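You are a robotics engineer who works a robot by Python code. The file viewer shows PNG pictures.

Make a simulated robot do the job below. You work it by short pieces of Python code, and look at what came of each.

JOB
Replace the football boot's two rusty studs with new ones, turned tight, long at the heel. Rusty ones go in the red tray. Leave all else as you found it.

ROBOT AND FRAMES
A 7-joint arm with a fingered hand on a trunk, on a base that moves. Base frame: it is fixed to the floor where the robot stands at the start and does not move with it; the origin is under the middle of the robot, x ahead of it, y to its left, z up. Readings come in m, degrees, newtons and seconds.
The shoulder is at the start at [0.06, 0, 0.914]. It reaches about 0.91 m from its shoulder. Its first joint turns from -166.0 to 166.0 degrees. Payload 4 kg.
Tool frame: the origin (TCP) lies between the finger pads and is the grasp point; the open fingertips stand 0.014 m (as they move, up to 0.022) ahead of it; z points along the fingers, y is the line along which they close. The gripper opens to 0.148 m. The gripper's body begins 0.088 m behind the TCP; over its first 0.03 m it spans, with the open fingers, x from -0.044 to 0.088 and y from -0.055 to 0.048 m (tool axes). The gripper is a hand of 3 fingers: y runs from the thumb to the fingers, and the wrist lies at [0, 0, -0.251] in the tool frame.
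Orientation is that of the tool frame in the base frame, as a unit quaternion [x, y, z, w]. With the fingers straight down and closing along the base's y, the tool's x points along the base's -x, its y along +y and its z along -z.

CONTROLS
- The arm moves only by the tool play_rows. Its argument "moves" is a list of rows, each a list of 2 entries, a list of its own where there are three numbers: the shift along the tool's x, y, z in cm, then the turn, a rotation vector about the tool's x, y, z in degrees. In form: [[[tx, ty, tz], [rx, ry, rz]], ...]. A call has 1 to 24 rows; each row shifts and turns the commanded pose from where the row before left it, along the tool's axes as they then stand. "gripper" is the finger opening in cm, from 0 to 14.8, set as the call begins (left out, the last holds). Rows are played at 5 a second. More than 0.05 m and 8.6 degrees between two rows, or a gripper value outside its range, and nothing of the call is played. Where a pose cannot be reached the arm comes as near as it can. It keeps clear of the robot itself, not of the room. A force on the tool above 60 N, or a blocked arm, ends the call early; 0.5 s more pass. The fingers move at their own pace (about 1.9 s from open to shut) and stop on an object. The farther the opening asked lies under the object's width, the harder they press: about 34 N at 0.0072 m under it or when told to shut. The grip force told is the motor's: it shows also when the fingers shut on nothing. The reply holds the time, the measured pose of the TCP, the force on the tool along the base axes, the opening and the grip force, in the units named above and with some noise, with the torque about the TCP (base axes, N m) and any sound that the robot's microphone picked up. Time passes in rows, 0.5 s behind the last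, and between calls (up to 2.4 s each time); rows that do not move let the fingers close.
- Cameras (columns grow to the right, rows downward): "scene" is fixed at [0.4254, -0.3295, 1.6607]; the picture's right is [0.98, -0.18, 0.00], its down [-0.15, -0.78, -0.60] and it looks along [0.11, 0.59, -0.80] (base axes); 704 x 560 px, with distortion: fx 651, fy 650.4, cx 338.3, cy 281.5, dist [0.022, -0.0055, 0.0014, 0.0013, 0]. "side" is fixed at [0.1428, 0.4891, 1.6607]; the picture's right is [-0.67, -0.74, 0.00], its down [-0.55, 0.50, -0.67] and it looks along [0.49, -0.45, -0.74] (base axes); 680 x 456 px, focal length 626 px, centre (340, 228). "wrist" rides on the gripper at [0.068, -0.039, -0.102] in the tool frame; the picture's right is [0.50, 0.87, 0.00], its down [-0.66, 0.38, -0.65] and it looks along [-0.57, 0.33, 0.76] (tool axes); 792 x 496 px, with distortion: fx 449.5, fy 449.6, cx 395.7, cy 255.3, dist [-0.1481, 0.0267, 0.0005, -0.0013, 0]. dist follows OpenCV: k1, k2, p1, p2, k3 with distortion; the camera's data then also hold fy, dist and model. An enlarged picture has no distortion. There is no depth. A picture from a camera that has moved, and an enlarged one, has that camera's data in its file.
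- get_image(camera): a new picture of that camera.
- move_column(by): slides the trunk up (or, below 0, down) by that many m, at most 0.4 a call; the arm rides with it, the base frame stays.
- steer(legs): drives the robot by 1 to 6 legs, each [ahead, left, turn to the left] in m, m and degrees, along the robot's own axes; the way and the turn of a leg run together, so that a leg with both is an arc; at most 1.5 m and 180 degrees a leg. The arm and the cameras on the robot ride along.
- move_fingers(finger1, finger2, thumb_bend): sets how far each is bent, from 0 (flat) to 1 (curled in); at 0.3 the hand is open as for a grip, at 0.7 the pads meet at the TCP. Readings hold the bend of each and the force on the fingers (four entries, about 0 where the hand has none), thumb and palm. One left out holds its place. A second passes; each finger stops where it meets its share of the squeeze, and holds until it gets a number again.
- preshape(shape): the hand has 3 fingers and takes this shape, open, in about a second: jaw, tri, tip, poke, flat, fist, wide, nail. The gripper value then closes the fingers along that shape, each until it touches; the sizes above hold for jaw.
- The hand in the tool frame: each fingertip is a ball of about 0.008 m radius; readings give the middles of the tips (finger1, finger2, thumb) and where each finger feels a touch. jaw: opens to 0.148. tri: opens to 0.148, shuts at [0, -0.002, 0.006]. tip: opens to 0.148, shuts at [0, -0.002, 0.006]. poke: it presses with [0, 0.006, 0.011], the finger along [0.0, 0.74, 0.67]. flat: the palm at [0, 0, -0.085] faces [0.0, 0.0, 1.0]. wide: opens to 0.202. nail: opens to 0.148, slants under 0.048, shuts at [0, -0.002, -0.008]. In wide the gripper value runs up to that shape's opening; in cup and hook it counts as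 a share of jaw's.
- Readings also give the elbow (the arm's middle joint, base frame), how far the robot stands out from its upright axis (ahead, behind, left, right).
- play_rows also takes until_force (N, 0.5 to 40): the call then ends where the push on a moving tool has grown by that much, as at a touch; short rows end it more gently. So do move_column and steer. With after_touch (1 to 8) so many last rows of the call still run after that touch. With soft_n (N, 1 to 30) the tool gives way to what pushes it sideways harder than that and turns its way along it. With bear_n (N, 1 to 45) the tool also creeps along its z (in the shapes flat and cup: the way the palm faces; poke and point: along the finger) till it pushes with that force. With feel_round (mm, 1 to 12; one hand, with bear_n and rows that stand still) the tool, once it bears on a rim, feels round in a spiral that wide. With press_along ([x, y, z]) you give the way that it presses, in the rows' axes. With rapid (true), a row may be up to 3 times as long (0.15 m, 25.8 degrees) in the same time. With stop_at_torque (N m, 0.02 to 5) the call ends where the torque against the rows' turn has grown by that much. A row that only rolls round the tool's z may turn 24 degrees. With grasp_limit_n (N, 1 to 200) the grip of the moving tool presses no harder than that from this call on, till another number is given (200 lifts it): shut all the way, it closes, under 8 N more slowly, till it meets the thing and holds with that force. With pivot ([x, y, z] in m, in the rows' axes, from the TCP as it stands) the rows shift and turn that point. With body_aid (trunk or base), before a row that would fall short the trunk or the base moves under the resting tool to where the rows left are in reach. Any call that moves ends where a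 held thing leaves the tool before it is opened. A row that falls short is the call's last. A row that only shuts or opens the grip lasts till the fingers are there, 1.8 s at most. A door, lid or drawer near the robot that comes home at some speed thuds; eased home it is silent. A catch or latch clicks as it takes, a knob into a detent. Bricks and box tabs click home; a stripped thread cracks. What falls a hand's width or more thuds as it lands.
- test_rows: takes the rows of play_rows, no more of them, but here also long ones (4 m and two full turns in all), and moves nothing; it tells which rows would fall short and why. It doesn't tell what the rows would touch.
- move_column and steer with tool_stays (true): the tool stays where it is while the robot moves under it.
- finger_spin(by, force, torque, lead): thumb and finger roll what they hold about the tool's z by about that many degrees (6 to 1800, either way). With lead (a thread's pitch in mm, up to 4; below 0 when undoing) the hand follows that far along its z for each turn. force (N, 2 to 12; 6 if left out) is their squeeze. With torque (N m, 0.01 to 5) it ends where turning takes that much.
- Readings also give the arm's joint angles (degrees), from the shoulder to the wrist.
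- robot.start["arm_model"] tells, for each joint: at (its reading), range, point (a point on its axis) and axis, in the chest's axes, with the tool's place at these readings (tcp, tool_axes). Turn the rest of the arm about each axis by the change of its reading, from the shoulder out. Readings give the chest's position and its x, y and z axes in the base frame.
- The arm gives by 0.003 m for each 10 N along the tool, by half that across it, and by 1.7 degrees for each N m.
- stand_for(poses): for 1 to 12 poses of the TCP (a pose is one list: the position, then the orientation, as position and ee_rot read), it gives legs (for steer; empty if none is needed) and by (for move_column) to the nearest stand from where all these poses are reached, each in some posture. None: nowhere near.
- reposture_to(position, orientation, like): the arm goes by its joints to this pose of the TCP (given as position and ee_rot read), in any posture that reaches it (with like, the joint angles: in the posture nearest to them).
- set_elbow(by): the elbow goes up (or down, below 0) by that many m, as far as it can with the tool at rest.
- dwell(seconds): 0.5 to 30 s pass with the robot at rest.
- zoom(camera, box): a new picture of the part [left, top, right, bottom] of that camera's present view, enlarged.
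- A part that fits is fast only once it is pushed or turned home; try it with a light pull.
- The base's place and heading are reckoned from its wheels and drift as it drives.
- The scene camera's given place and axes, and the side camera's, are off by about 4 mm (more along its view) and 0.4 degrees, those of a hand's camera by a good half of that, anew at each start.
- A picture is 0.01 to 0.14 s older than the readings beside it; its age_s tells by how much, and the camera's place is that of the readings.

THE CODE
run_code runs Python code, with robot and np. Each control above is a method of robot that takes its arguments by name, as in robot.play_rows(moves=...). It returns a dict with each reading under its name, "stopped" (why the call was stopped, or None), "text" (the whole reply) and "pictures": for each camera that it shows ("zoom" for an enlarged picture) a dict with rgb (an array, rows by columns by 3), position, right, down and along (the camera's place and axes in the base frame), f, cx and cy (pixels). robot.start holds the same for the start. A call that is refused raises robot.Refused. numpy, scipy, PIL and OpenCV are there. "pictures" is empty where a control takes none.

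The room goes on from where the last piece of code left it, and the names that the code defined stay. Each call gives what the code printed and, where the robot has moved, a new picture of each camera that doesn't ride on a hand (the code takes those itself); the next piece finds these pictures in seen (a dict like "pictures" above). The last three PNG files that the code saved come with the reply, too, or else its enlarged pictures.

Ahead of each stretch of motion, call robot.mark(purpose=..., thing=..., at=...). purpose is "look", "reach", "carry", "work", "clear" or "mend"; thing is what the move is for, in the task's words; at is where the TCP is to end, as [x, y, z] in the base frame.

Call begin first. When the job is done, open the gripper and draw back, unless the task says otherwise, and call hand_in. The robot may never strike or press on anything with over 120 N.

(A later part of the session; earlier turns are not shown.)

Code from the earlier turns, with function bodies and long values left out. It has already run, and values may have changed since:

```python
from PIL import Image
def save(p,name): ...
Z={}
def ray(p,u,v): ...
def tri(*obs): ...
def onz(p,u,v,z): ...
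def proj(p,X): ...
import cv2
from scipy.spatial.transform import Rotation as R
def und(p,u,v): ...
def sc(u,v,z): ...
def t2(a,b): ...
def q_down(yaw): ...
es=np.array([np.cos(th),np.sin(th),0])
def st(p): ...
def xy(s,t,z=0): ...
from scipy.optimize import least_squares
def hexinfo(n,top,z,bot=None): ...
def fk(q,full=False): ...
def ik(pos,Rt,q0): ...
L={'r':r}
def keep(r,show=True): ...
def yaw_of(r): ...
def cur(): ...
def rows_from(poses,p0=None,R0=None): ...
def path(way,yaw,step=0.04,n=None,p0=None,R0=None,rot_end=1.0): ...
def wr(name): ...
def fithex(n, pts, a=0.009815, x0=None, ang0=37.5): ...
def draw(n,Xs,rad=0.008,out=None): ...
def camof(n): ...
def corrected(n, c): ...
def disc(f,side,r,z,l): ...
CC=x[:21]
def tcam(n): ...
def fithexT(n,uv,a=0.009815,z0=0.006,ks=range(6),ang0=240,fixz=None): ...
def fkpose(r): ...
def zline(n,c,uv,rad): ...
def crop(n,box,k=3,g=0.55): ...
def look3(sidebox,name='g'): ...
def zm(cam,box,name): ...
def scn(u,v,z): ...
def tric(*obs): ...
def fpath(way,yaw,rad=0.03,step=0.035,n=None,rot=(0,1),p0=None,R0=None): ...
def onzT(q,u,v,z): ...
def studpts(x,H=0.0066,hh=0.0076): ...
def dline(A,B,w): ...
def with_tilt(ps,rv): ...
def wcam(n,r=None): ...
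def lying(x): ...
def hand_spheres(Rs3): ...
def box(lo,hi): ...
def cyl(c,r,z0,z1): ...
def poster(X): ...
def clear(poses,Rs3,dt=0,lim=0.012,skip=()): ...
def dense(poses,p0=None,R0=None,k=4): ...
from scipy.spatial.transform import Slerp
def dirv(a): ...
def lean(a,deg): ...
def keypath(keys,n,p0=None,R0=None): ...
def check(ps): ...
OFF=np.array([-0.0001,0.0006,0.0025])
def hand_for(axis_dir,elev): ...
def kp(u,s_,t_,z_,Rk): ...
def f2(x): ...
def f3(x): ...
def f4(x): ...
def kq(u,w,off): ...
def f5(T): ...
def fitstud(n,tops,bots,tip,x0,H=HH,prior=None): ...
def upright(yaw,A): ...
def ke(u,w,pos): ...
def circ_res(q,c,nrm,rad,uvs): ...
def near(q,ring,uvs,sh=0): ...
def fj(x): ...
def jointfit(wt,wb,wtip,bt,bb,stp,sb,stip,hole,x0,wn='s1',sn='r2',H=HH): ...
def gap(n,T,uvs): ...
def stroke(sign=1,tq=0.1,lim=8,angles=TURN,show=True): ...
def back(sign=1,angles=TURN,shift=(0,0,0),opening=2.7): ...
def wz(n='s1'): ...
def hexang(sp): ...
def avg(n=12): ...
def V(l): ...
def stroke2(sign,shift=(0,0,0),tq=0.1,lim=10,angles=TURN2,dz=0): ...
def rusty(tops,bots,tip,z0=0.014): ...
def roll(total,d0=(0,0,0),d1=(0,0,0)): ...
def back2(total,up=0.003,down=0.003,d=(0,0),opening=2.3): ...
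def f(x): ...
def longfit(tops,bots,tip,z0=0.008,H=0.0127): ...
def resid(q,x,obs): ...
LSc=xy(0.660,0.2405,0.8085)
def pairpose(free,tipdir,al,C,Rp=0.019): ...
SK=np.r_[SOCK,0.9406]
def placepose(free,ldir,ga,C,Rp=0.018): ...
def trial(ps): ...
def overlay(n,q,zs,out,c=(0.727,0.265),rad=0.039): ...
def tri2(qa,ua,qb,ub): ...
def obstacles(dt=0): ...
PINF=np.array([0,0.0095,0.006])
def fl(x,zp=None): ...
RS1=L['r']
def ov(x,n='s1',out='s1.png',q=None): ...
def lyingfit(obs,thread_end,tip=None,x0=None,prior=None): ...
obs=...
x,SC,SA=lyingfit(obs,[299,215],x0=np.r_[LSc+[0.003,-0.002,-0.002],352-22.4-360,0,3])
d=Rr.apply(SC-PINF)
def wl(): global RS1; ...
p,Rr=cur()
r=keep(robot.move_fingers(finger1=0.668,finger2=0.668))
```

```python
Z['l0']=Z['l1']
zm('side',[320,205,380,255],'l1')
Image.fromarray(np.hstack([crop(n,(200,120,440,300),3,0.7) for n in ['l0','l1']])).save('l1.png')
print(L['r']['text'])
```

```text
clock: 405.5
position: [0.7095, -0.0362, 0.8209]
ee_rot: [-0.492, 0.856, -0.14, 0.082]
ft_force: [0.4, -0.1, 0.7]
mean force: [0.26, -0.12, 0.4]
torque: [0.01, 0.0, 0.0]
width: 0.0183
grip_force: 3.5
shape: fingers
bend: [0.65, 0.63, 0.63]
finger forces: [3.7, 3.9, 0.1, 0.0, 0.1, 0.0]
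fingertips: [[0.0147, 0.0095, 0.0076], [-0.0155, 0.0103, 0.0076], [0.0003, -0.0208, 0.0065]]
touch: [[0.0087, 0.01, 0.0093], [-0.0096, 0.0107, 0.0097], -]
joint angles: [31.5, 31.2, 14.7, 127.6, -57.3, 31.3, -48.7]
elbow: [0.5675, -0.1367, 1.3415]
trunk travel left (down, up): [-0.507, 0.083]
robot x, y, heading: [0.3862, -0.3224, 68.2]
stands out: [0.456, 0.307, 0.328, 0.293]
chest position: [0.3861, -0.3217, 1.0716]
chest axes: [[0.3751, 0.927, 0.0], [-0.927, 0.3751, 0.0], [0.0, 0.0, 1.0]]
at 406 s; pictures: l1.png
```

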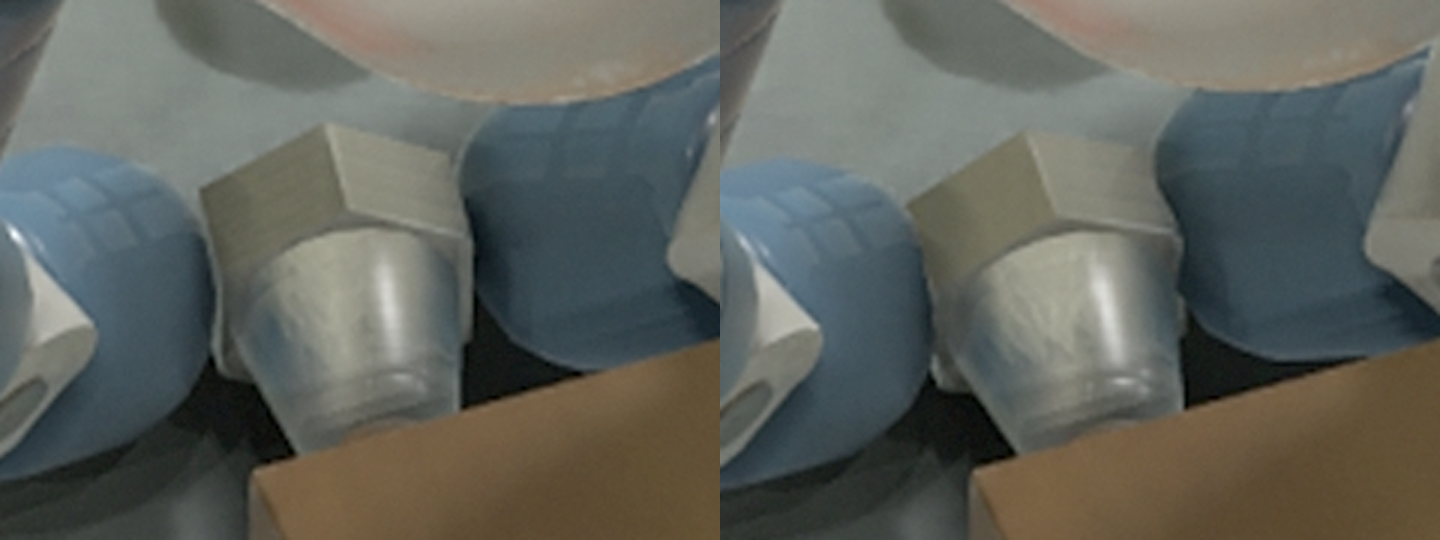

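```python
p,Rr=cur(); Z['s0']=Z['s1']
robot.mark(purpose='mend',thing='fallen long new stud',at=[float(v) for v in p+[0,0,0.011]])
r=keep(robot.play_rows(moves=rows_from([(p+[0,0,0.003],Rr),(p+[0,0,0.0075]-es*0.0005,Rr),(p+[0,0,0.011]-es*0.0015,Rr)]))); print(r['bend'],r['fingertips'],r['finger forces'])
wl(); Z['sa']=Z['s1']
r=keep(robot.dwell(seconds=2.5)); print(r['bend'],r['fingertips'],r['finger forces'])
wl(); Image.fromarray(np.hstack([crop(n,(230,110,620,450),1.3,0.7) for n in ['s0','sa','s1']])).save('s3.png'); zm('side',[320,200,380,250],'l1')
```

```text
t 406.4 pos [0.7099, -0.036, 0.8322] yaw 58.4 F [0.7, 0.4, -0.4] T [0.03, 0.03, -0.03] w 0.0184 g 3.5 stop None
    {'touch': [[0.0094, 0.01, 0.0097], [-0.0107, 0.0113, 0.01], None], "joints allow a turn about the tool's z of": [330.0, -130.0]}
[0.65, 0.63, 0.63] [[0.0147, 0.0095, 0.0076], [-0.0164, 0.0115, 0.0079], [0.0003, -0.0208, 0.0065]] [3.4, 3.2, 0.0, 0.1, 0.1, 0.0]
t 408.9 pos [0.71, -0.0359, 0.8318] yaw 58.4 F [0.7, 0.6, 0.3] T [-0.06, -0.02, 0.0] w 0.0184 g 3.4 stop None
    {'mean force': [-0.06, 0.09, -0.31], 'touch': [[0.0085, 0.0102, 0.0088], [-0.0112, 0.011, 0.0101], None]}
[0.65, 0.63, 0.63] [[0.0147, 0.0095, 0.0076], [-0.0164, 0.0115, 0.0079], [0.0003, -0.0208, 0.0065]] [3.2, 3.2, 0.0, 0.0, 0.0, 0.0]
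at 409 s; pictures: scene, side, s1.png, s3.png, l1.png
```

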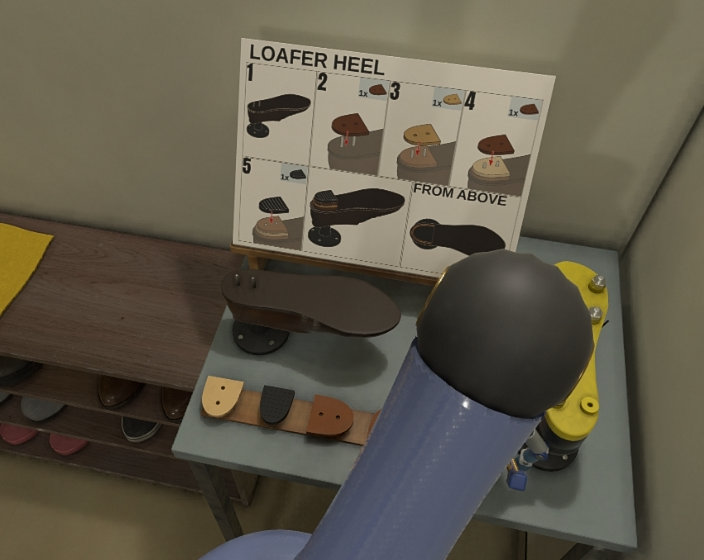

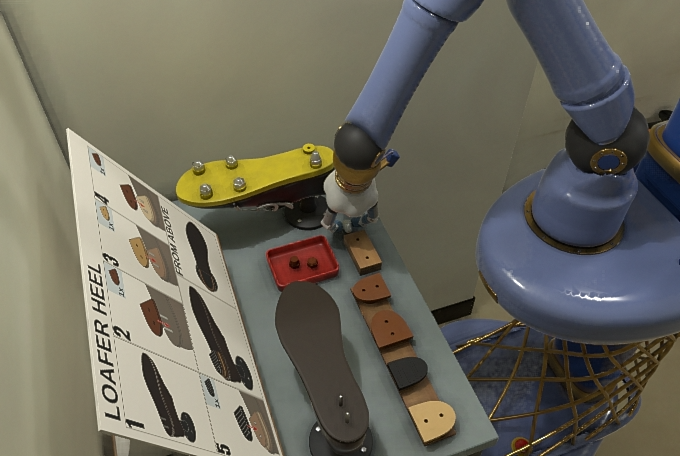

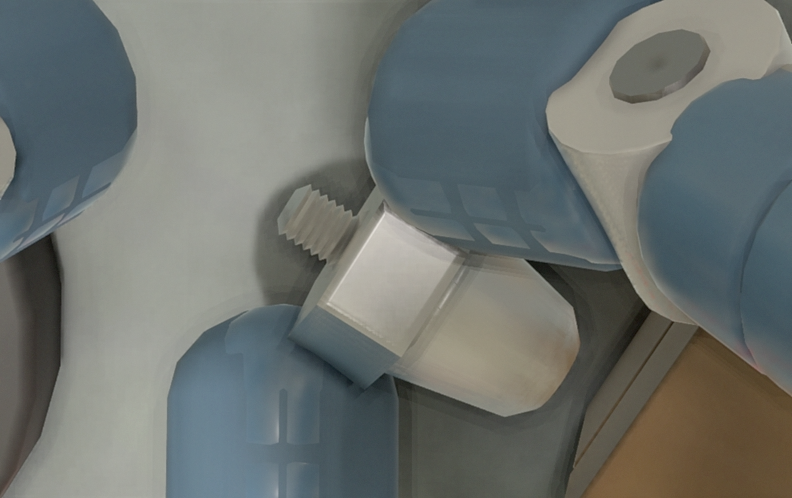

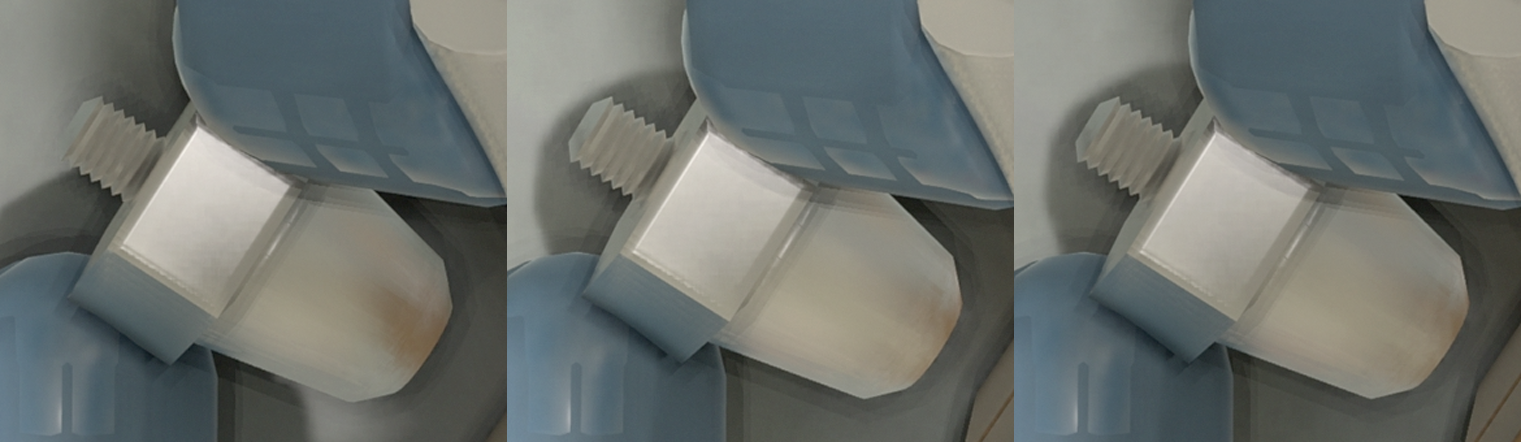

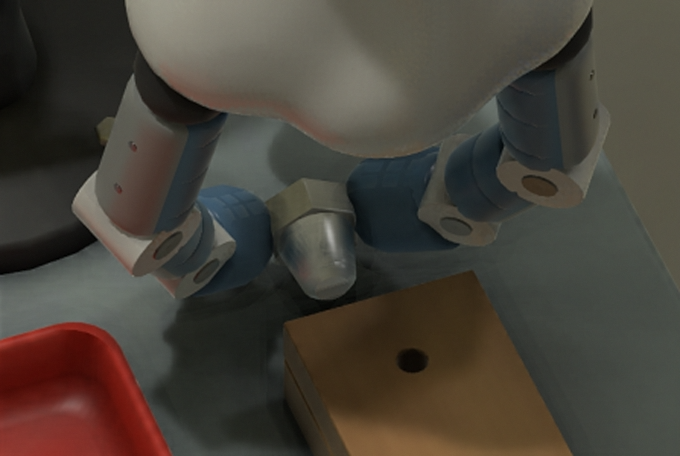

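```python
p,Rr=cur()
obs=[(4,.004,(374,187)),(5,.004,(384,204)),(0,.004,(323,302)),(1,.004,(289,338)),(5,-.004,(464,254)),(0,-.004,(402,358)),(1,-.004,(366,389))]
x0=np.r_[p+Rr.apply(np.array([-0.0008,0.011,0.008])+OFF),352-22.4-360,0,-5]
x,SC,SA=lyingfit(obs,[293,208],tip=[560,382],x0=x0,prior=lambda x:[((Rr.inv().apply(x[:3]-p)-OFF)[0]+0.0008)/0.0003]); ov(x)
# side check
qs=corrected('l1',CC); im=crop('l1',(0,0,2000,2000),1,0.7).copy(); xx=x.copy(); xx[:3]-=Rr.apply(OFF); ax,c=lying(xx)
for d in (.004,-.004): cv2.polylines(im,[np.array([proj(qs,c(k,d)) for k in range(6)]).astype(np.int32)],True,(255,0,0) if d>0 else (0,160,0),1)
cv2.circle(im,tuple(int(v) for v in proj(qs,xx[:3]-ax*0.0167)),3,(0,0,255),-1)
for t_ in L['r']['fingertips'][:2]:
    cc=proj(qs,p+Rr.apply(t_)); cv2.circle(im,tuple(int(v) for v in cc),int(np.linalg.norm(proj(qs,p+Rr.apply(t_)+qs['right']*0.008)-cc)),(255,255,0),1)
Image.fromarray(cv2.resize(im[120:330,170:470],None,fx=3,fy=3,interpolation=cv2.INTER_CUBIC)).save('l1.png')
```

```text
SC [-0.0058  0.0134  0.015 ] SA [-0.0479 -0.9647  0.2588] dir 354.9 elev 3.6 spin -5.8 [ 20.6 -25.5  -2.2  -1.1   0.1   2.   -5.3  14.3  -1.1  -2.6   2.5  -6.
  -5.2   8.4  -1.5  14.1 -11.8  -4.2 -16.6]
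at 409 s; pictures: s1.png, l1.png
```

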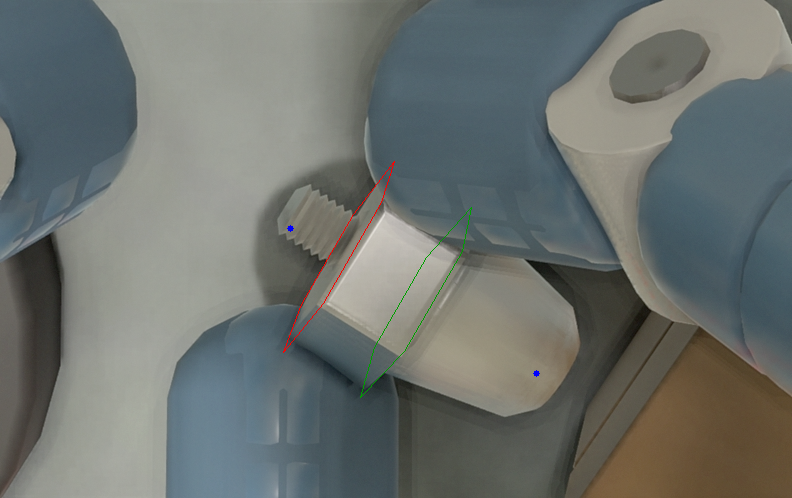

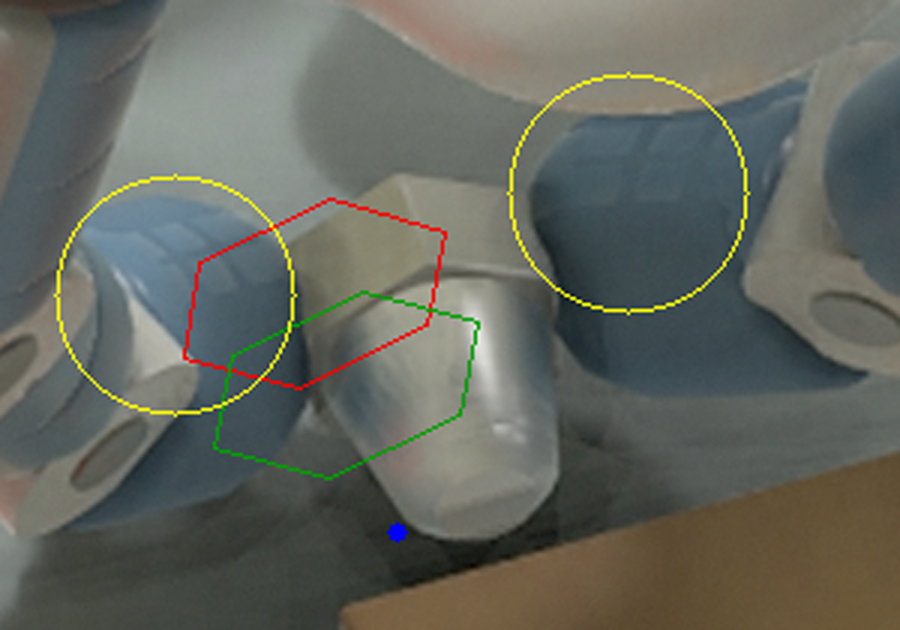

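```python
obs=obs[1:]
x,SC,SA=lyingfit(obs,[293,208],tip=[558,378],x0=x0,prior=lambda x:[((Rr.inv().apply(x[:3]-p)-OFF)[0]+0.0008)/0.0003]); ov(x)
xx=x.copy(); xx[:3]-=Rr.apply(OFF); ax,c=lying(xx)
print('side: top corners',proj(qs,c(0,.004)),proj(qs,c(0,-.004)),'seen',(170+402/3,120+175/3),(170+440/3,120+265/3),'tip',proj(qs,xx[:3]-ax*0.0167),'seen',(170+490/3,120+503/3))
```

```text
SC [-0.0012  0.0114  0.0103] SA [-0.0408 -0.9537  0.2978] dir 354.5 elev 1.3 spin 4.7 [ 0.  -2.8 -5.1  2.6 -1.3  1.1  4.5  0.7 -0.3 -0.8  0.3 -0.8  4.5  2.2
 -2.3 -3.4 -1.5]
side: top corners [293.4713 164.7413] [303.8825 194.1863] seen (304.0, 178.33333333333334) (316.66666666666663, 208.33333333333331) tip [323.8793 273.1156] seen (333.33333333333337, 287.66666666666663)
at 409 s; pictures: s1.png
```

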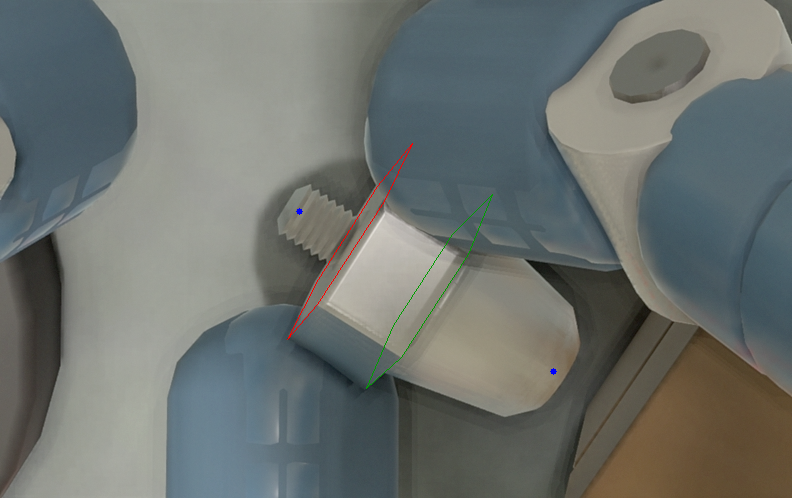

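```python
_hs=hand_spheres; THW=None
def hand_spheres(Rs3):
    nm,C,rad=_hs(Rs3)
    if THW is None: return nm,C,rad
    k=[i for i,n in enumerate(nm) if not n.startswith('th')]
    a=np.array([0,-0.037,-0.098]); us=np.linspace(0,1,14)
    ex=[a+(np.array(THW)-a)*u+np.array([0,-0.7,-0.7])*0.008*np.sin(np.pi*u) for u in us]
    return [nm[i] for i in k]+['thw']*14,np.vstack([C[k],ex]),np.r_[rad[k],[0.012]*14]
def stand(ld,A=None):
    A=SA if A is None else A
    b=np.array([0,0,-1.]); b=b-(b@A)*A; b/=np.linalg.norm(b)
    return R.align_vectors([[0,0,-1],dirv(ld)],[A,b],weights=[10,1])[0]
p,Rr=cur(); c0=p+Rr.apply(SC)
Rf=stand(-80); CF=SK+[0,0,0.007]
def mid(yawshare,pitch):
    # turn about the vertical first, then pitch about the pinch line
    Rz=R.from_euler('z',(280-354.5)*yawshare,degrees=True); R1=Rz*Rr
    axis=np.cross([0,0,1],dirv(354.5+(280-354.5)*yawshare))
    return R.from_rotvec(axis*np.radians(pitch))*R1
print('end mismatch',np.degrees((mid(1,91.3).inv()*Rf).magnitude()))
def K(u,s_,t_,z_,Rk): return (u,xy(s_,t_,z_)-Rk.apply(SC),Rk)
keys1=[K(0.3,0.655,0.238,0.840,mid(0.12,0)),K(0.65,0.645,0.231,0.855,mid(0.55,2)),K(1,0.642,0.226,0.868,mid(0.95,10))]
ps1=keypath(keys1,11); THW=None; check(ps1); clear(dense(ps1),[0.018,0.0195,0.021],dt=0.001,lim=0.015)
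THW=[0,-0.109,-0.012]; print('thumb wide at W1'); clear(ps1[-1:],[0.018,0.0195,0.021],dt=0.001,lim=0.03)
print('final'); clear([(CF-Rf.apply(SC),Rf)],[0.018,0.0195,0.021],dt=0.001,lim=0.03); print(st(CF-Rf.apply(SC)+Rf.apply([0,0,-0.251])))
zm('side',[330,0,680,330],'wl'); zm('scene',[560,230,704,560],'w2')
```

```text
end mismatch 0.7307460427796094
max step 0.78 8.34 every row is in reach
{'trayF': (np.float64(12.2), 'f20', 0), 'trayR': (np.float64(12.2), 'f20', 0), 'block': (np.float64(10.1), 'f10', 0), 'bootH': (np.float64(7.7), 'f21', 43), 'bootU': (np.float64(1.5), 'th1', 0), 'bootR': (np.float64(9.8), 'f21', 40)}
thumb wide at W1
{'bootR': (np.float64(11.0), 'f21', 0), 'heelL': (np.float64(18.9), 'f22', 0), 'bootH': (np.float64(7.7), 'f21', 0), 'heelLc': (np.float64(26.0), 'f22', 0), 'heelLt': (np.float64(28.2), 'f22', 0), 'bootU': (np.float64(9.4), 'f21', 0)}
final
{'table': (np.float64(27.8), 'thw', 0), 'bootR': (np.float64(4.4), 'f20', 0), 'wall': (np.float64(29.9), 'palm', 0), 'heelL': (np.float64(2.9), 'f10', 0), 'bootH': (np.float64(3.4), 'f20', 0), 'heelLc': (np.float64(6.8), 'f10', 0), 'heelLt': (np.float64(8.3), 'f10', 0), 'bootU': (np.float64(17.6), 'f20', 0)}
[0.7906 0.0286 1.0147]
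at 409 s; pictures: scene, side, wl.png, w2.png
```

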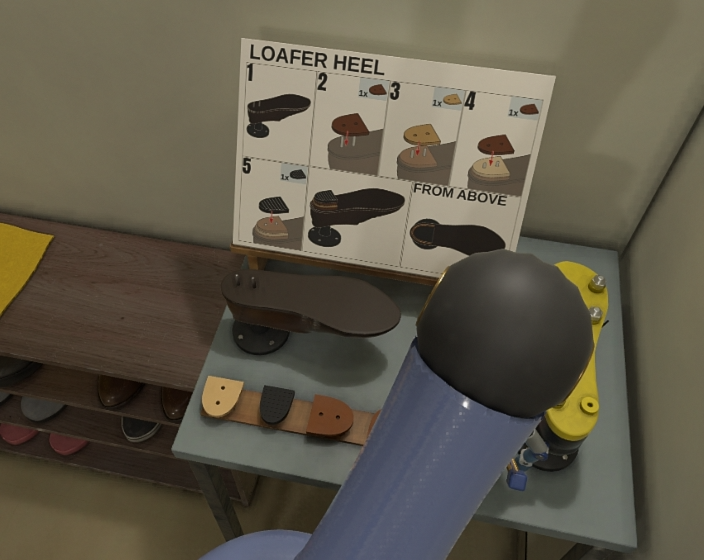

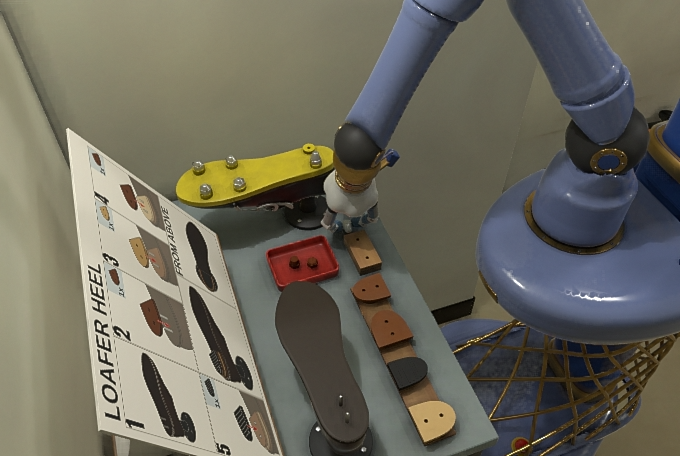

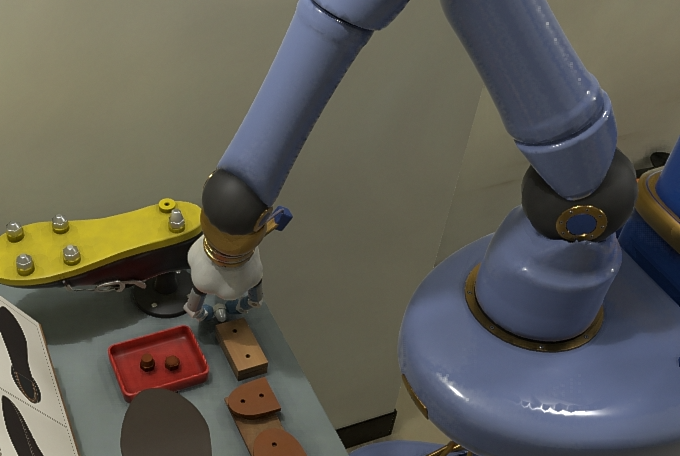

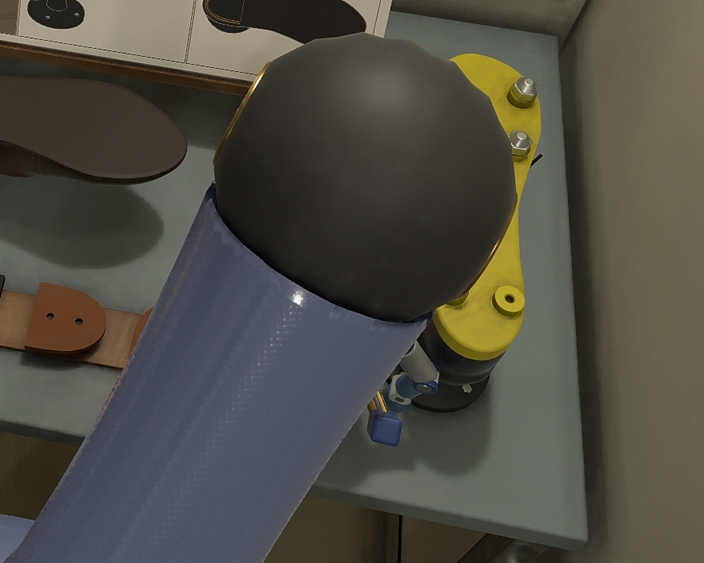

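```python
qw_=corrected('wl',CC); print('skirting foot',[st(onz(qw_,*uv,0.0)) for uv in [(352,447),(394,432)]])
THW=None
keys1=[K(0.3,0.654,0.238,0.841,mid(0.2,0)),K(0.65,0.643,0.231,0.855,mid(0.6,3)),K(1,0.638,0.227,0.866,mid(0.95,10))]
ps1=keypath(keys1,12); t=trial(ps1); clear(dense(ps1),[0.018,0.0195,0.021],dt=0.001,lim=0.015); print(t[:60],max(np.linalg.norm(r_[1]) for r_ in rows_from(ps1)))
if t.startswith('every'):
    robot.mark(purpose='carry',thing='long new stud',at=[float(v) for v in CF-Rf.apply(SC)])
    r=keep(robot.play_rows(moves=rows_from(ps1))); print(r['bend'],r['fingertips'],r['finger forces'])
    wl(); Z['sa']=Z['s1']
    if not r['stopped'] and min(r['finger forces'][:2])>2:
        r=keep(robot.move_fingers(thumb_bend=0.15)); print(r['bend'],r['fingertips'],r['finger forces'])
    wl(); Image.fromarray(np.hstack([crop(n,(230,110,620,450),1.3,0.7) for n in ['s0','sa','s1']])).save('s3.png')
```

```text
skirting foot [array([ 0.8575, -0.1609,  0.    ]), array([ 0.861 , -0.2695,  0.    ])]
{'trayF': (np.float64(12.2), 'f20', 0), 'trayR': (np.float64(12.2), 'f20', 0), 'block': (np.float64(9.9), 'f10', 0), 'bootH': (np.float64(9.4), 'th2', 1), 'bootU': (np.float64(1.8), 'th1', 0), 'bootR': (np.float64(12.3), 'f21', 44)}
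every row is in reach
fingertips at the last pose, as now be 7.130291271789697
t 411.7 pos [0.6721, -0.0413, 0.8783] yaw -10.8 F [0.9, 0.0, -0.4] T [0.01, 0.01, 0.01] w 0.0184 g 3.3 stop None
    {'touch': [[0.0085, 0.0103, 0.0092], [-0.0106, 0.0115, 0.0109], None], "joints allow a turn about the tool's z of": [270.0, -190.0]}
[0.65, 0.63, 0.63] [[0.0131, 0.0093, 0.0068], [-0.0164, 0.0115, 0.0079], [0.0003, -0.0208, 0.0065]] [3.1, 2.9, 0.0, 0.1, 0.0, 0.0]
t 412.9 pos [0.6721, -0.0413, 0.8782] yaw -10.7 F [0.9, -0.2, 0.5] T [-0.03, -0.02, 0.04] w 0.041 g 0.1 stop None
    {'mean force': [0.15, 0.11, -0.07]}
[0.66, 0.66, 0.54] [[0.0131, 0.0069, 0.0056], [-0.0136, 0.008, 0.0057], [-0.0007, -0.0479, 0.009]] [0.0, 0.0, 0.0, 0.0, 0.1, 0.0]
at 413 s; pictures: scene, side, s1.png, s3.png
```

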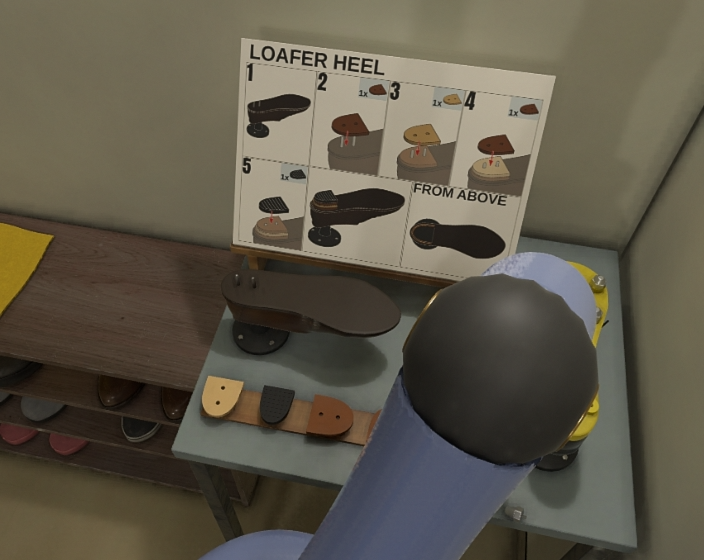

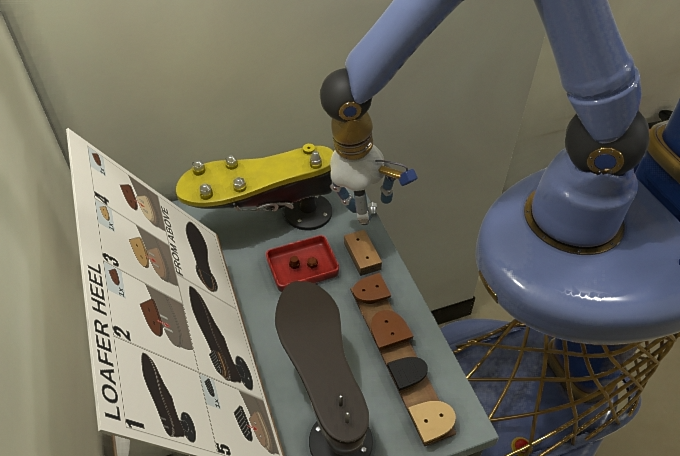

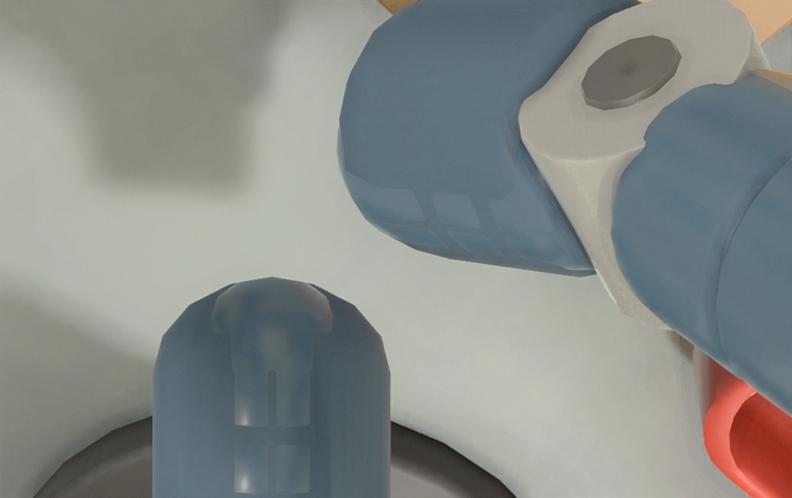

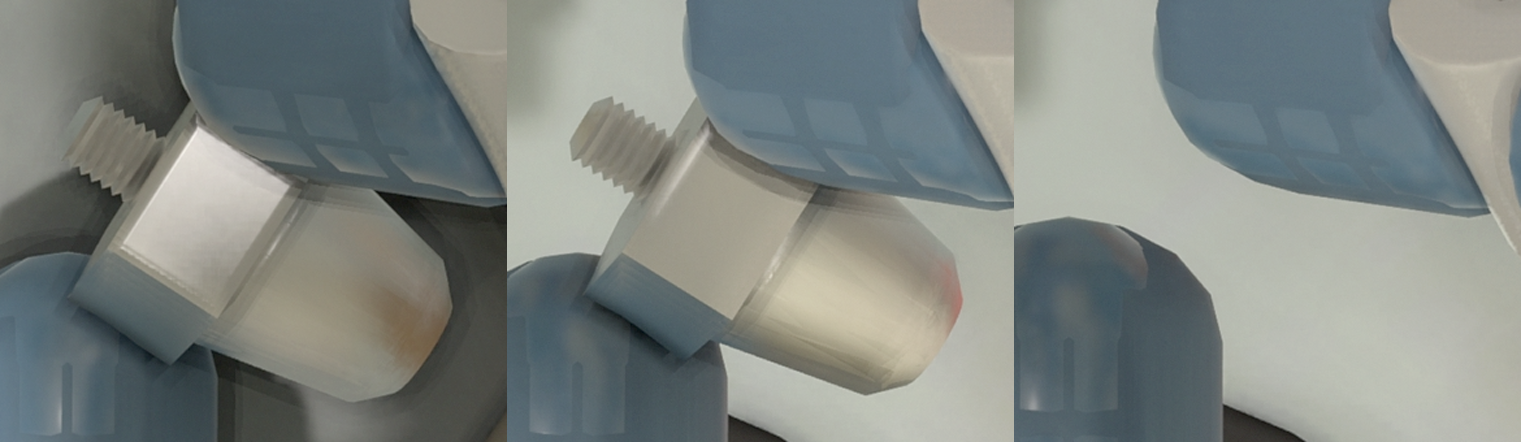

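```python
print(L['r']['text'])
zm('scene',[470,460,570,540],'u2'); zm('side',[335,170,425,250],'t2'); wr('w16')
```

```text
clock: 412.9
position: [0.6721, -0.0413, 0.8782]
ee_rot: [0.094, 0.993, -0.073, -0.01]
ft_force: [0.9, -0.2, 0.5]
mean force: [0.15, 0.11, -0.07]
torque: [-0.03, -0.02, 0.04]
width: 0.041
grip_force: 0.1
shape: fingers
bend: [0.66, 0.66, 0.54]
finger forces: [0.0, 0.0, 0.0, 0.0, 0.1, 0.0]
fingertips: [[0.0131, 0.0069, 0.0056], [-0.0136, 0.008, 0.0057], [-0.0007, -0.0479, 0.009]]
joint angles: [37.4, 22.8, 15.0, 122.6, -14.9, 43.6, -22.8]
elbow: [0.5427, -0.1764, 1.3675]
trunk travel left (down, up): [-0.507, 0.083]
robot x, y, heading: [0.3862, -0.3224, 68.2]
stands out: [0.455, 0.307, 0.328, 0.293]
chest position: [0.3862, -0.3217, 1.0716]
chest axes: [[0.3751, 0.927, 0.0], [-0.927, 0.3751, 0.0], [0.0, 0.0, 1.0]]
at 413 s; pictures: u2.png, t2.png, w16.png
```

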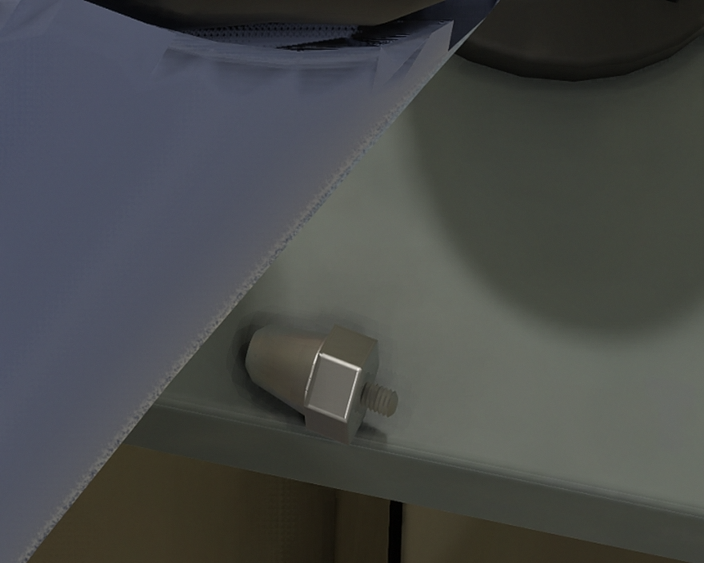

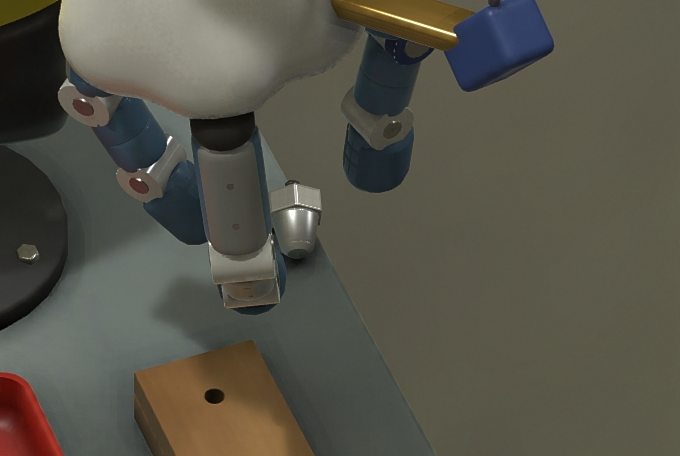

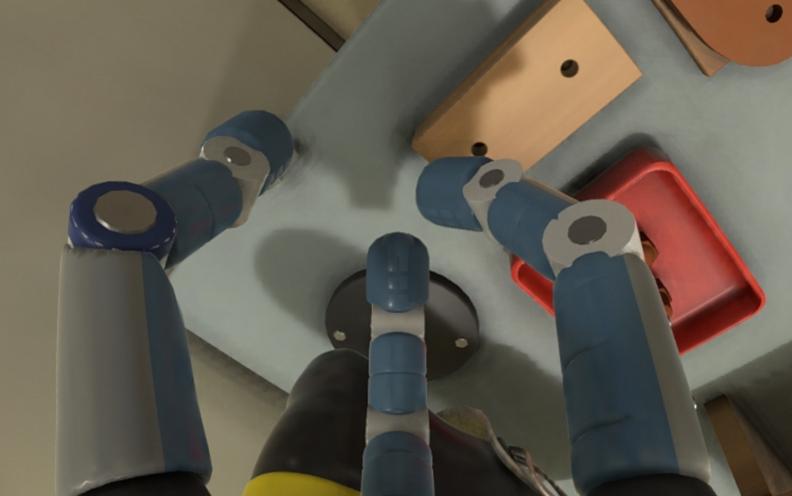

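```python
ims=[]
for i in range(8):
    r=robot.zoom(camera='scene',box=[498,498,534,528]); q=r['pictures']['zoom']; ims.append(q)
    g=cv2.cvtColor(np.asarray(q['rgb']),cv2.COLOR_RGB2GRAY).astype(np.float32)
    if i==0: g0=g
    print(i,q.get('age_s'),r.get('clock'),np.round(cv2.phaseCorrelate(g0[100:470,100:620],g[100:470,100:620])[0],2))
print({k:v for k,v in q.items() if k!='rgb'}, r['text'])
Z['u2']=q; Image.fromarray(crop('u2',(0,0,2000,2000),1,0.5)).save('u2.png')
zm('side',[360,196,388,220],'l1'); Image.fromarray(crop('l1',(0,0,2000,2000),1,0.6)).save('l1.png')
print(seen['scene'].get('age_s'))
```

```text
0 0.116 None [0.  0.5]
1 0.116 None [-0.01  0.49]
2 0.116 None [0.01 0.51]
3 0.116 None [0.  0.5]
4 0.116 None [0.01 0.5 ]
5 0.116 None [0.01 0.49]
6 0.116 None [-0.   0.5]
7 0.116 None [-0.01  0.5 ]
{'position': array([ 0.4254, -0.3295,  1.6607]), 'right': array([ 0.9832, -0.1825,  0.    ]), 'down': array([-0.1454, -0.7836, -0.604 ]), 'along': array([ 0.1102,  0.5939, -0.797 ]), 'f': 10094.0, 'cx': -2384.7, 'cy': -3287.8, 'age_s': 0.116} 15.51 times; it has an f, cx and cy of its own
0.116
at 413 s; pictures: u2.png, l1.png
```

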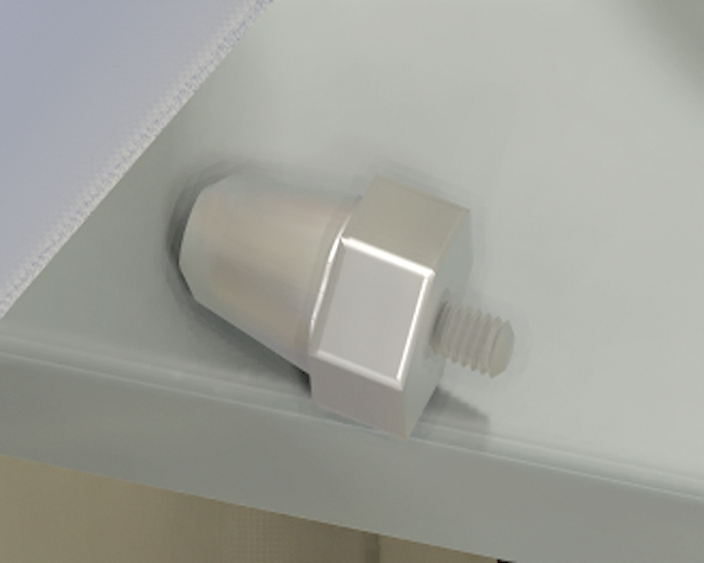

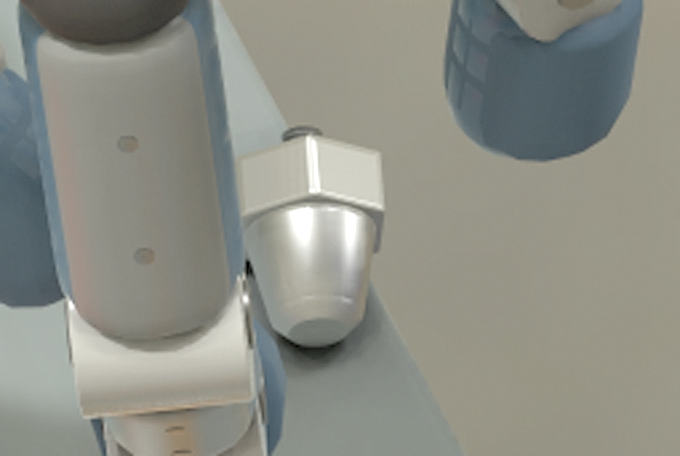

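```python
print('ages',Z['u2']['age_s'],Z['l1']['age_s'],Z['w16'].get('age_s'))
qa=corrected('u2',CC); qb=corrected('l1',CC)
oa=[(1,.004,(470,207)),(0,.004,(435,271)),(5,.004,(401,391)),(4,.004,(408,437)),(1,-.004,(377,174)),(0,-.004,(343,235)),(5,-.004,(315,357)),(4,-.004,(311,399))]
ob_=[(1,.004,(242,160)),(0,.004,(313,135)),(5,.004,(381,153)),(1,-.004,(243,222)),(0,-.004,(313,198)),(5,-.004,(384,211)),(4,-.004,(380,250))]
def fit1(q,obs,extra,x0):
    def fl(x):
        ax,c=lying(x); el=np.radians(abs(x[4])); zc=0.7997+0.0085*np.cos(el)+0.004*np.sin(el)
        return np.concatenate([proj(q,c(k,d))-uv for k,d,uv in obs]+[(proj(q,x[:3]+ax*d)-uv)*0.7 for d,uv in extra]+[[(x[2]-zc)/0.0001]])
    s=least_squares(fl,x0,x_scale=[.001,.001,.001,3,3,3]); x=s.x
    print(st(x[:3]),'dir',round((x[3]+22.4)%360,1),'elev',round(x[4],1),'spin',round(x[5],1),np.round(s.fun,1)); return x
x0=np.r_[xy(0.68,0.175,0.809),-40,15,0]
xa=fit1(qa,oa,[(0.009,(500,347))],x0); xb=fit1(qb,ob_,[(-0.0167,(315,332))],x0)
print('edge (scene)',[st(onz(qa,*uv,0.7997)) for uv in [(20,345),(250,398),(520,447),(700,487)]])
print('edge (side)',[st(onz(qb,*uv,0.7997)) for uv in [(222,5),(285,120),(375,290),(463,452)]])
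```

```text
ages 0.116 0.102 0.13
[0.6945 0.1744 0.8089] dir 343.4 elev 13.8 spin -0.8 [ 0.6 -0.1  1.9  2.7  3.9 -0.4 -0.7  1.7 -0.6 -3.4 -1.2  1.7 -5.1 -3.9
  2.1  2.2 -1.2 -0.8 -0.1]
[0.6935 0.1755 0.809 ] dir 342.2 elev 17.6 spin 0.9 [-5.  -2.1 -1.8  1.5  0.9 -0.4 -2.2 -2.8  2.3 -0.1  2.2  2.9  2.1  0.6
  2.3  0.5 -0.1]
edge (scene) [array([0.6658, 0.1681, 0.7997]), array([0.685 , 0.1675, 0.7997]), array([0.7074, 0.1679, 0.7997]), array([0.7222, 0.1676, 0.7997])]
edge (side) [array([0.7363, 0.1693, 0.7997]), array([0.7156, 0.1694, 0.7997]), array([0.6861, 0.1699, 0.7997]), array([0.6586, 0.1701, 0.7997])]
at 413 s; pictures: none, as the robot has not moved
```

```python
LS2=xy(0.694,0.175,0.809); DIR2=343; EL2=15.5
ax2=dirv(DIR2)*np.cos(np.radians(EL2))+np.array([0,0,np.sin(np.radians(EL2))])   # toward the thread
e1_=dirv(DIR2+90); e2_=np.cross(ax2,e1_)
PINF=np.array([0,0.009,0.007])
def edgepose(ga,rho,C):
    n=e1_*np.cos(np.radians(rho))+e2_*np.sin(np.radians(rho))      # from the outer finger1 to the inner finger2
    u=np.cross(ax2,n)                                              # 'up' side
    zt=ax2*np.cos(np.radians(ga))-u*np.sin(np.radians(ga)); xt=-n; yt=np.cross(zt,xt)
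    Rg=R.from_matrix(np.array([xt,yt,zt]).T); return C-Rg.apply(PINF),Rg
THW=None
print(e2_)
for rho in (20,25,30):
    for ga in (25,30,35,40,45,50):
        Pz=edgepose(ga,rho,LS2); print(rho,ga,'wrist',np.round(st(Pz[0]+Pz[1].apply([0,0,-0.251])),3),end=' '); clear([Pz],[0.0205,0.0235,0.05],dt=0.001,lim=0.012)
```

```text
[-0.2065  0.1696  0.9636]
20 25 wrist [0.442 0.21  0.854] {'table': (np.float64(-15.3), 'palm', 0), 'block': (np.float64(-17.2), 'palm', 0), 'strip': (np.float64(-10.8), 'palm', 0)}
20 30 wrist [0.446 0.202 0.874] {'table': (np.float64(-6.3), 'palm', 0), 'block': (np.float64(-11.4), 'palm', 0), 'strip': (np.float64(1.5), 'palm', 0)}
20 35 wrist [0.451 0.194 0.895] {'table': (np.float64(-0.0), 'f10', 0), 'block': (np.float64(-4.6), 'palm', 0), 'strip': (np.float64(10.7), 'palm', 0)}
20 40 wrist [0.458 0.185 0.914] {'table': (np.float64(0.0), 'f10', 0), 'block': (np.float64(2.4), 'f22', 0)}
20 45 wrist [0.468 0.177 0.933] {'table': (np.float64(0.1), 'f10', 0), 'block': (np.float64(7.2), 'f22', 0)}
20 50 wrist [0.478 0.168 0.951] {'table': (np.float64(0.2), 'f10', 0)}
25 25 wrist [0.44  0.201 0.85 ] {'table': (np.float64(-17.5), 'palm', 0), 'block': (np.float64(-14.1), 'palm', 0), 'strip': (np.float64(-8.0), 'palm', 0)}
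25 30 wrist [0.444 0.191 0.87 ] {'table': (np.float64(-8.8), 'palm', 0), 'block': (np.float64(-9.0), 'palm', 0), 'strip': (np.float64(5.5), 'palm', 0)}
25 35 wrist [0.449 0.181 0.89 ] {'table': (np.float64(-0.8), 'f10', 0), 'block': (np.float64(-1.8), 'palm', 0)}
25 40 wrist [0.456 0.171 0.909] {'table': (np.float64(-0.8), 'f10', 0), 'block': (np.float64(3.9), 'f22', 0)}
25 45 wrist [0.465 0.162 0.927] {'table': (np.float64(-0.7), 'f10', 0), 'block': (np.float64(8.7), 'f22', 0)}
25 50 wrist [0.475 0.152 0.944] {'table': (np.float64(-0.6), 'f10', 0)}
30 25 wrist [0.439 0.192 0.845] {'table': (np.float64(-19.8), 'palm', 0), 'block': (np.float64(-11.0), 'palm', 0), 'strip': (np.float64(-4.0), 'palm', 0)}
30 30 wrist [0.442 0.181 0.865] {'table': (np.float64(-11.5), 'palm', 0), 'block': (np.float64(-5.5), 'palm', 0), 'strip': (np.float64(7.5), 'palm', 0)}
30 35 wrist [0.447 0.169 0.884] {'table': (np.float64(-3.1), 'palm', 0), 'block': (np.float64(1.0), 'f22', 0)}
30 40 wrist [0.454 0.158 0.902] {'table': (np.float64(-1.5), 'f10', 0), 'block': (np.float64(5.6), 'f22', 0)}
30 45 wrist [0.462 0.147 0.92 ] {'table': (np.float64(-1.4), 'f10', 0), 'block': (np.float64(10.3), 'f22', 0)}
30 50 wrist [0.473 0.136 0.936] {'table': (np.float64(-1.4), 'f10', 0)}
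at 413 s; pictures: none, as the robot has not moved
```

```python
p,Rr=cur()
for rho,ga in ((25,42),(25,45),(20,45),(25,50),(20,55),(25,60)):
    Pz=edgepose(ga,rho,LS2); Sl=Slerp([0,1],R.concatenate([Rr,Pz[1]]))
    Hv=Pz[0]+Pz[1].apply([0,0,-0.028])+[0,0,0.008]
    ps=keypath([(0.5,xy(0.655,0.185,0.872),Sl(0.55)),(0.85,Hv,Pz[1]),(1,Pz[0],Pz[1])],20)
    print(rho,ga,np.degrees((Rr.inv()*Pz[1]).magnitude()).round(),trial(ps).split('\nfingertips')[0][:330])
```

```text
25 42 80.0 every row is in reach
25 45 79.0 every row is in reach
20 45 78.0 every row is in reach
25 50 77.0 every row is in reach
20 55 74.0 every row is in reach
25 60 74.0 would fall short: row 15, 16, 17 (row 15: joint 4 at its end (1 is at the shoulder); short by 0.007 m and 5.0 degrees; the last pose is in reach with the trunk moved by 0.05 m; with body_aid the robot looks for a place from which the rows are in reach)
at 413 s; pictures: scene, side
```

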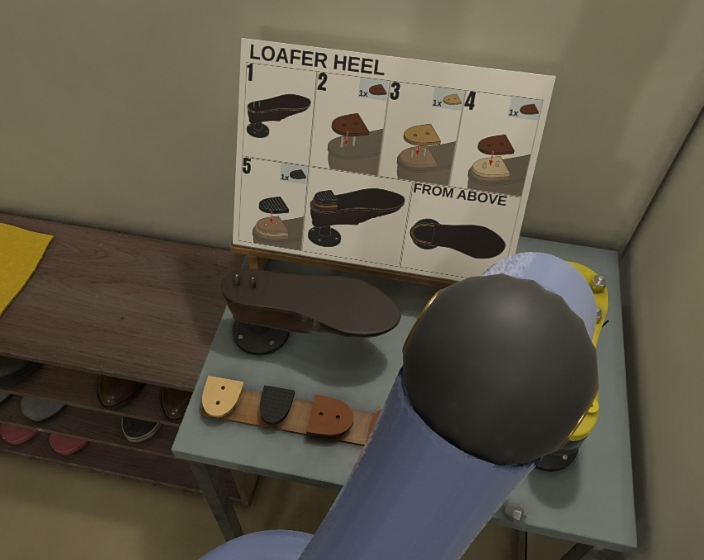

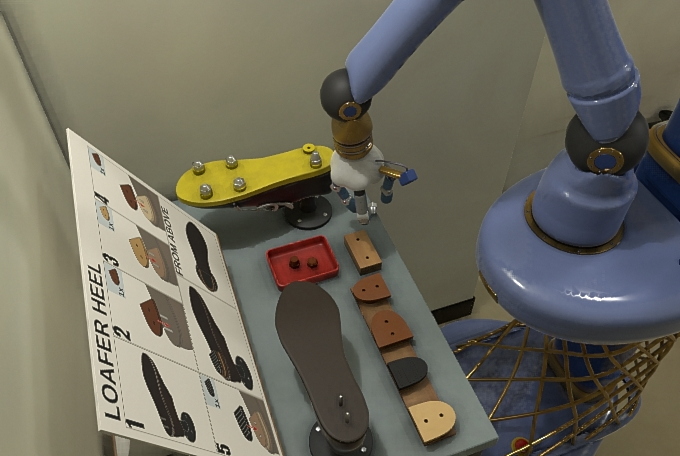

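```python
GA,RHO=44,25
Pz=edgepose(GA,RHO,LS2)
SA_plan=Pz[1].inv().apply(ax2); Rf=stand(-80,SA_plan); THW=None
clear([(CF-Rf.apply(PINF),Rf)],[0.017,0.017,0.064],dt=0.001,lim=0.03)
robot.mark(purpose='mend',thing='fallen long new stud',at=[float(v) for v in Pz[0]])
r=keep(robot.move_fingers(finger1=0.628,finger2=0.612,thumb_bend=0.45)); print(r['bend'],r['fingertips'])
zm('scene',[498,498,534,528],'u2'); Image.fromarray(crop('u2',(0,0,2000,2000),1,0.5)).save('u2.png')
p,Rr=cur(); Sl=Slerp([0,1],R.concatenate([Rr,Pz[1]]))
u_=np.cross(ax2,-Pz[1].apply([1,0,0]))
Hv=Pz[0]+Pz[1].apply([0,0,-0.014])+u_*0.016
ps=keypath([(0.45,xy(0.660,0.188,0.874),Sl(0.5)),(0.8,Hv+[0,0,0.013]-es*0.005,Sl(0.97)),(1,Hv,Pz[1])],16)
check(ps); clear(dense(ps),[0.0212,0.024,0.064],dt=0.001,lim=0.02); print(st(Hv),st(Pz[0]))
```

```text
{'bootR': (np.float64(5.7), 'f10', 0), 'heelL': (np.float64(1.7), 'f10', 0), 'bootH': (np.float64(4.7), 'f10', 0), 'heelLc': (np.float64(3.7), 'f10', 0), 'heelLt': (np.float64(1.5), 'f10', 0), 'bootU': (np.float64(12.3), 'th0', 0)}
t 413.9 pos [0.6721, -0.0413, 0.8782] yaw -10.7 F [-0.1, 0.2, -0.4] T [0.01, -0.03, -0.03] w 0.0528 g 0.0 stop None
    {'mean force': [0.05, 0.09, 0.05]}
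[0.63, 0.62, 0.45] [[0.0189, 0.0108, 0.0049], [-0.0197, 0.0122, 0.0056], [-0.0002, -0.0535, 0.0064]]
max step 0.68 6.64 every row is in reach
{'bootR': (np.float64(11.0), 'f21', 0), 'bootH': (np.float64(10.4), 'f21', 0), 'bootU': (np.float64(11.8), 'f21', 0), 'table': (np.float64(16.0), 'f10', 63), 'block': (np.float64(18.8), 'f21', 63)}
[0.6727 0.1651 0.839 ] [0.6911 0.1709 0.8192]
at 414 s; pictures: scene, side, u2.png
```

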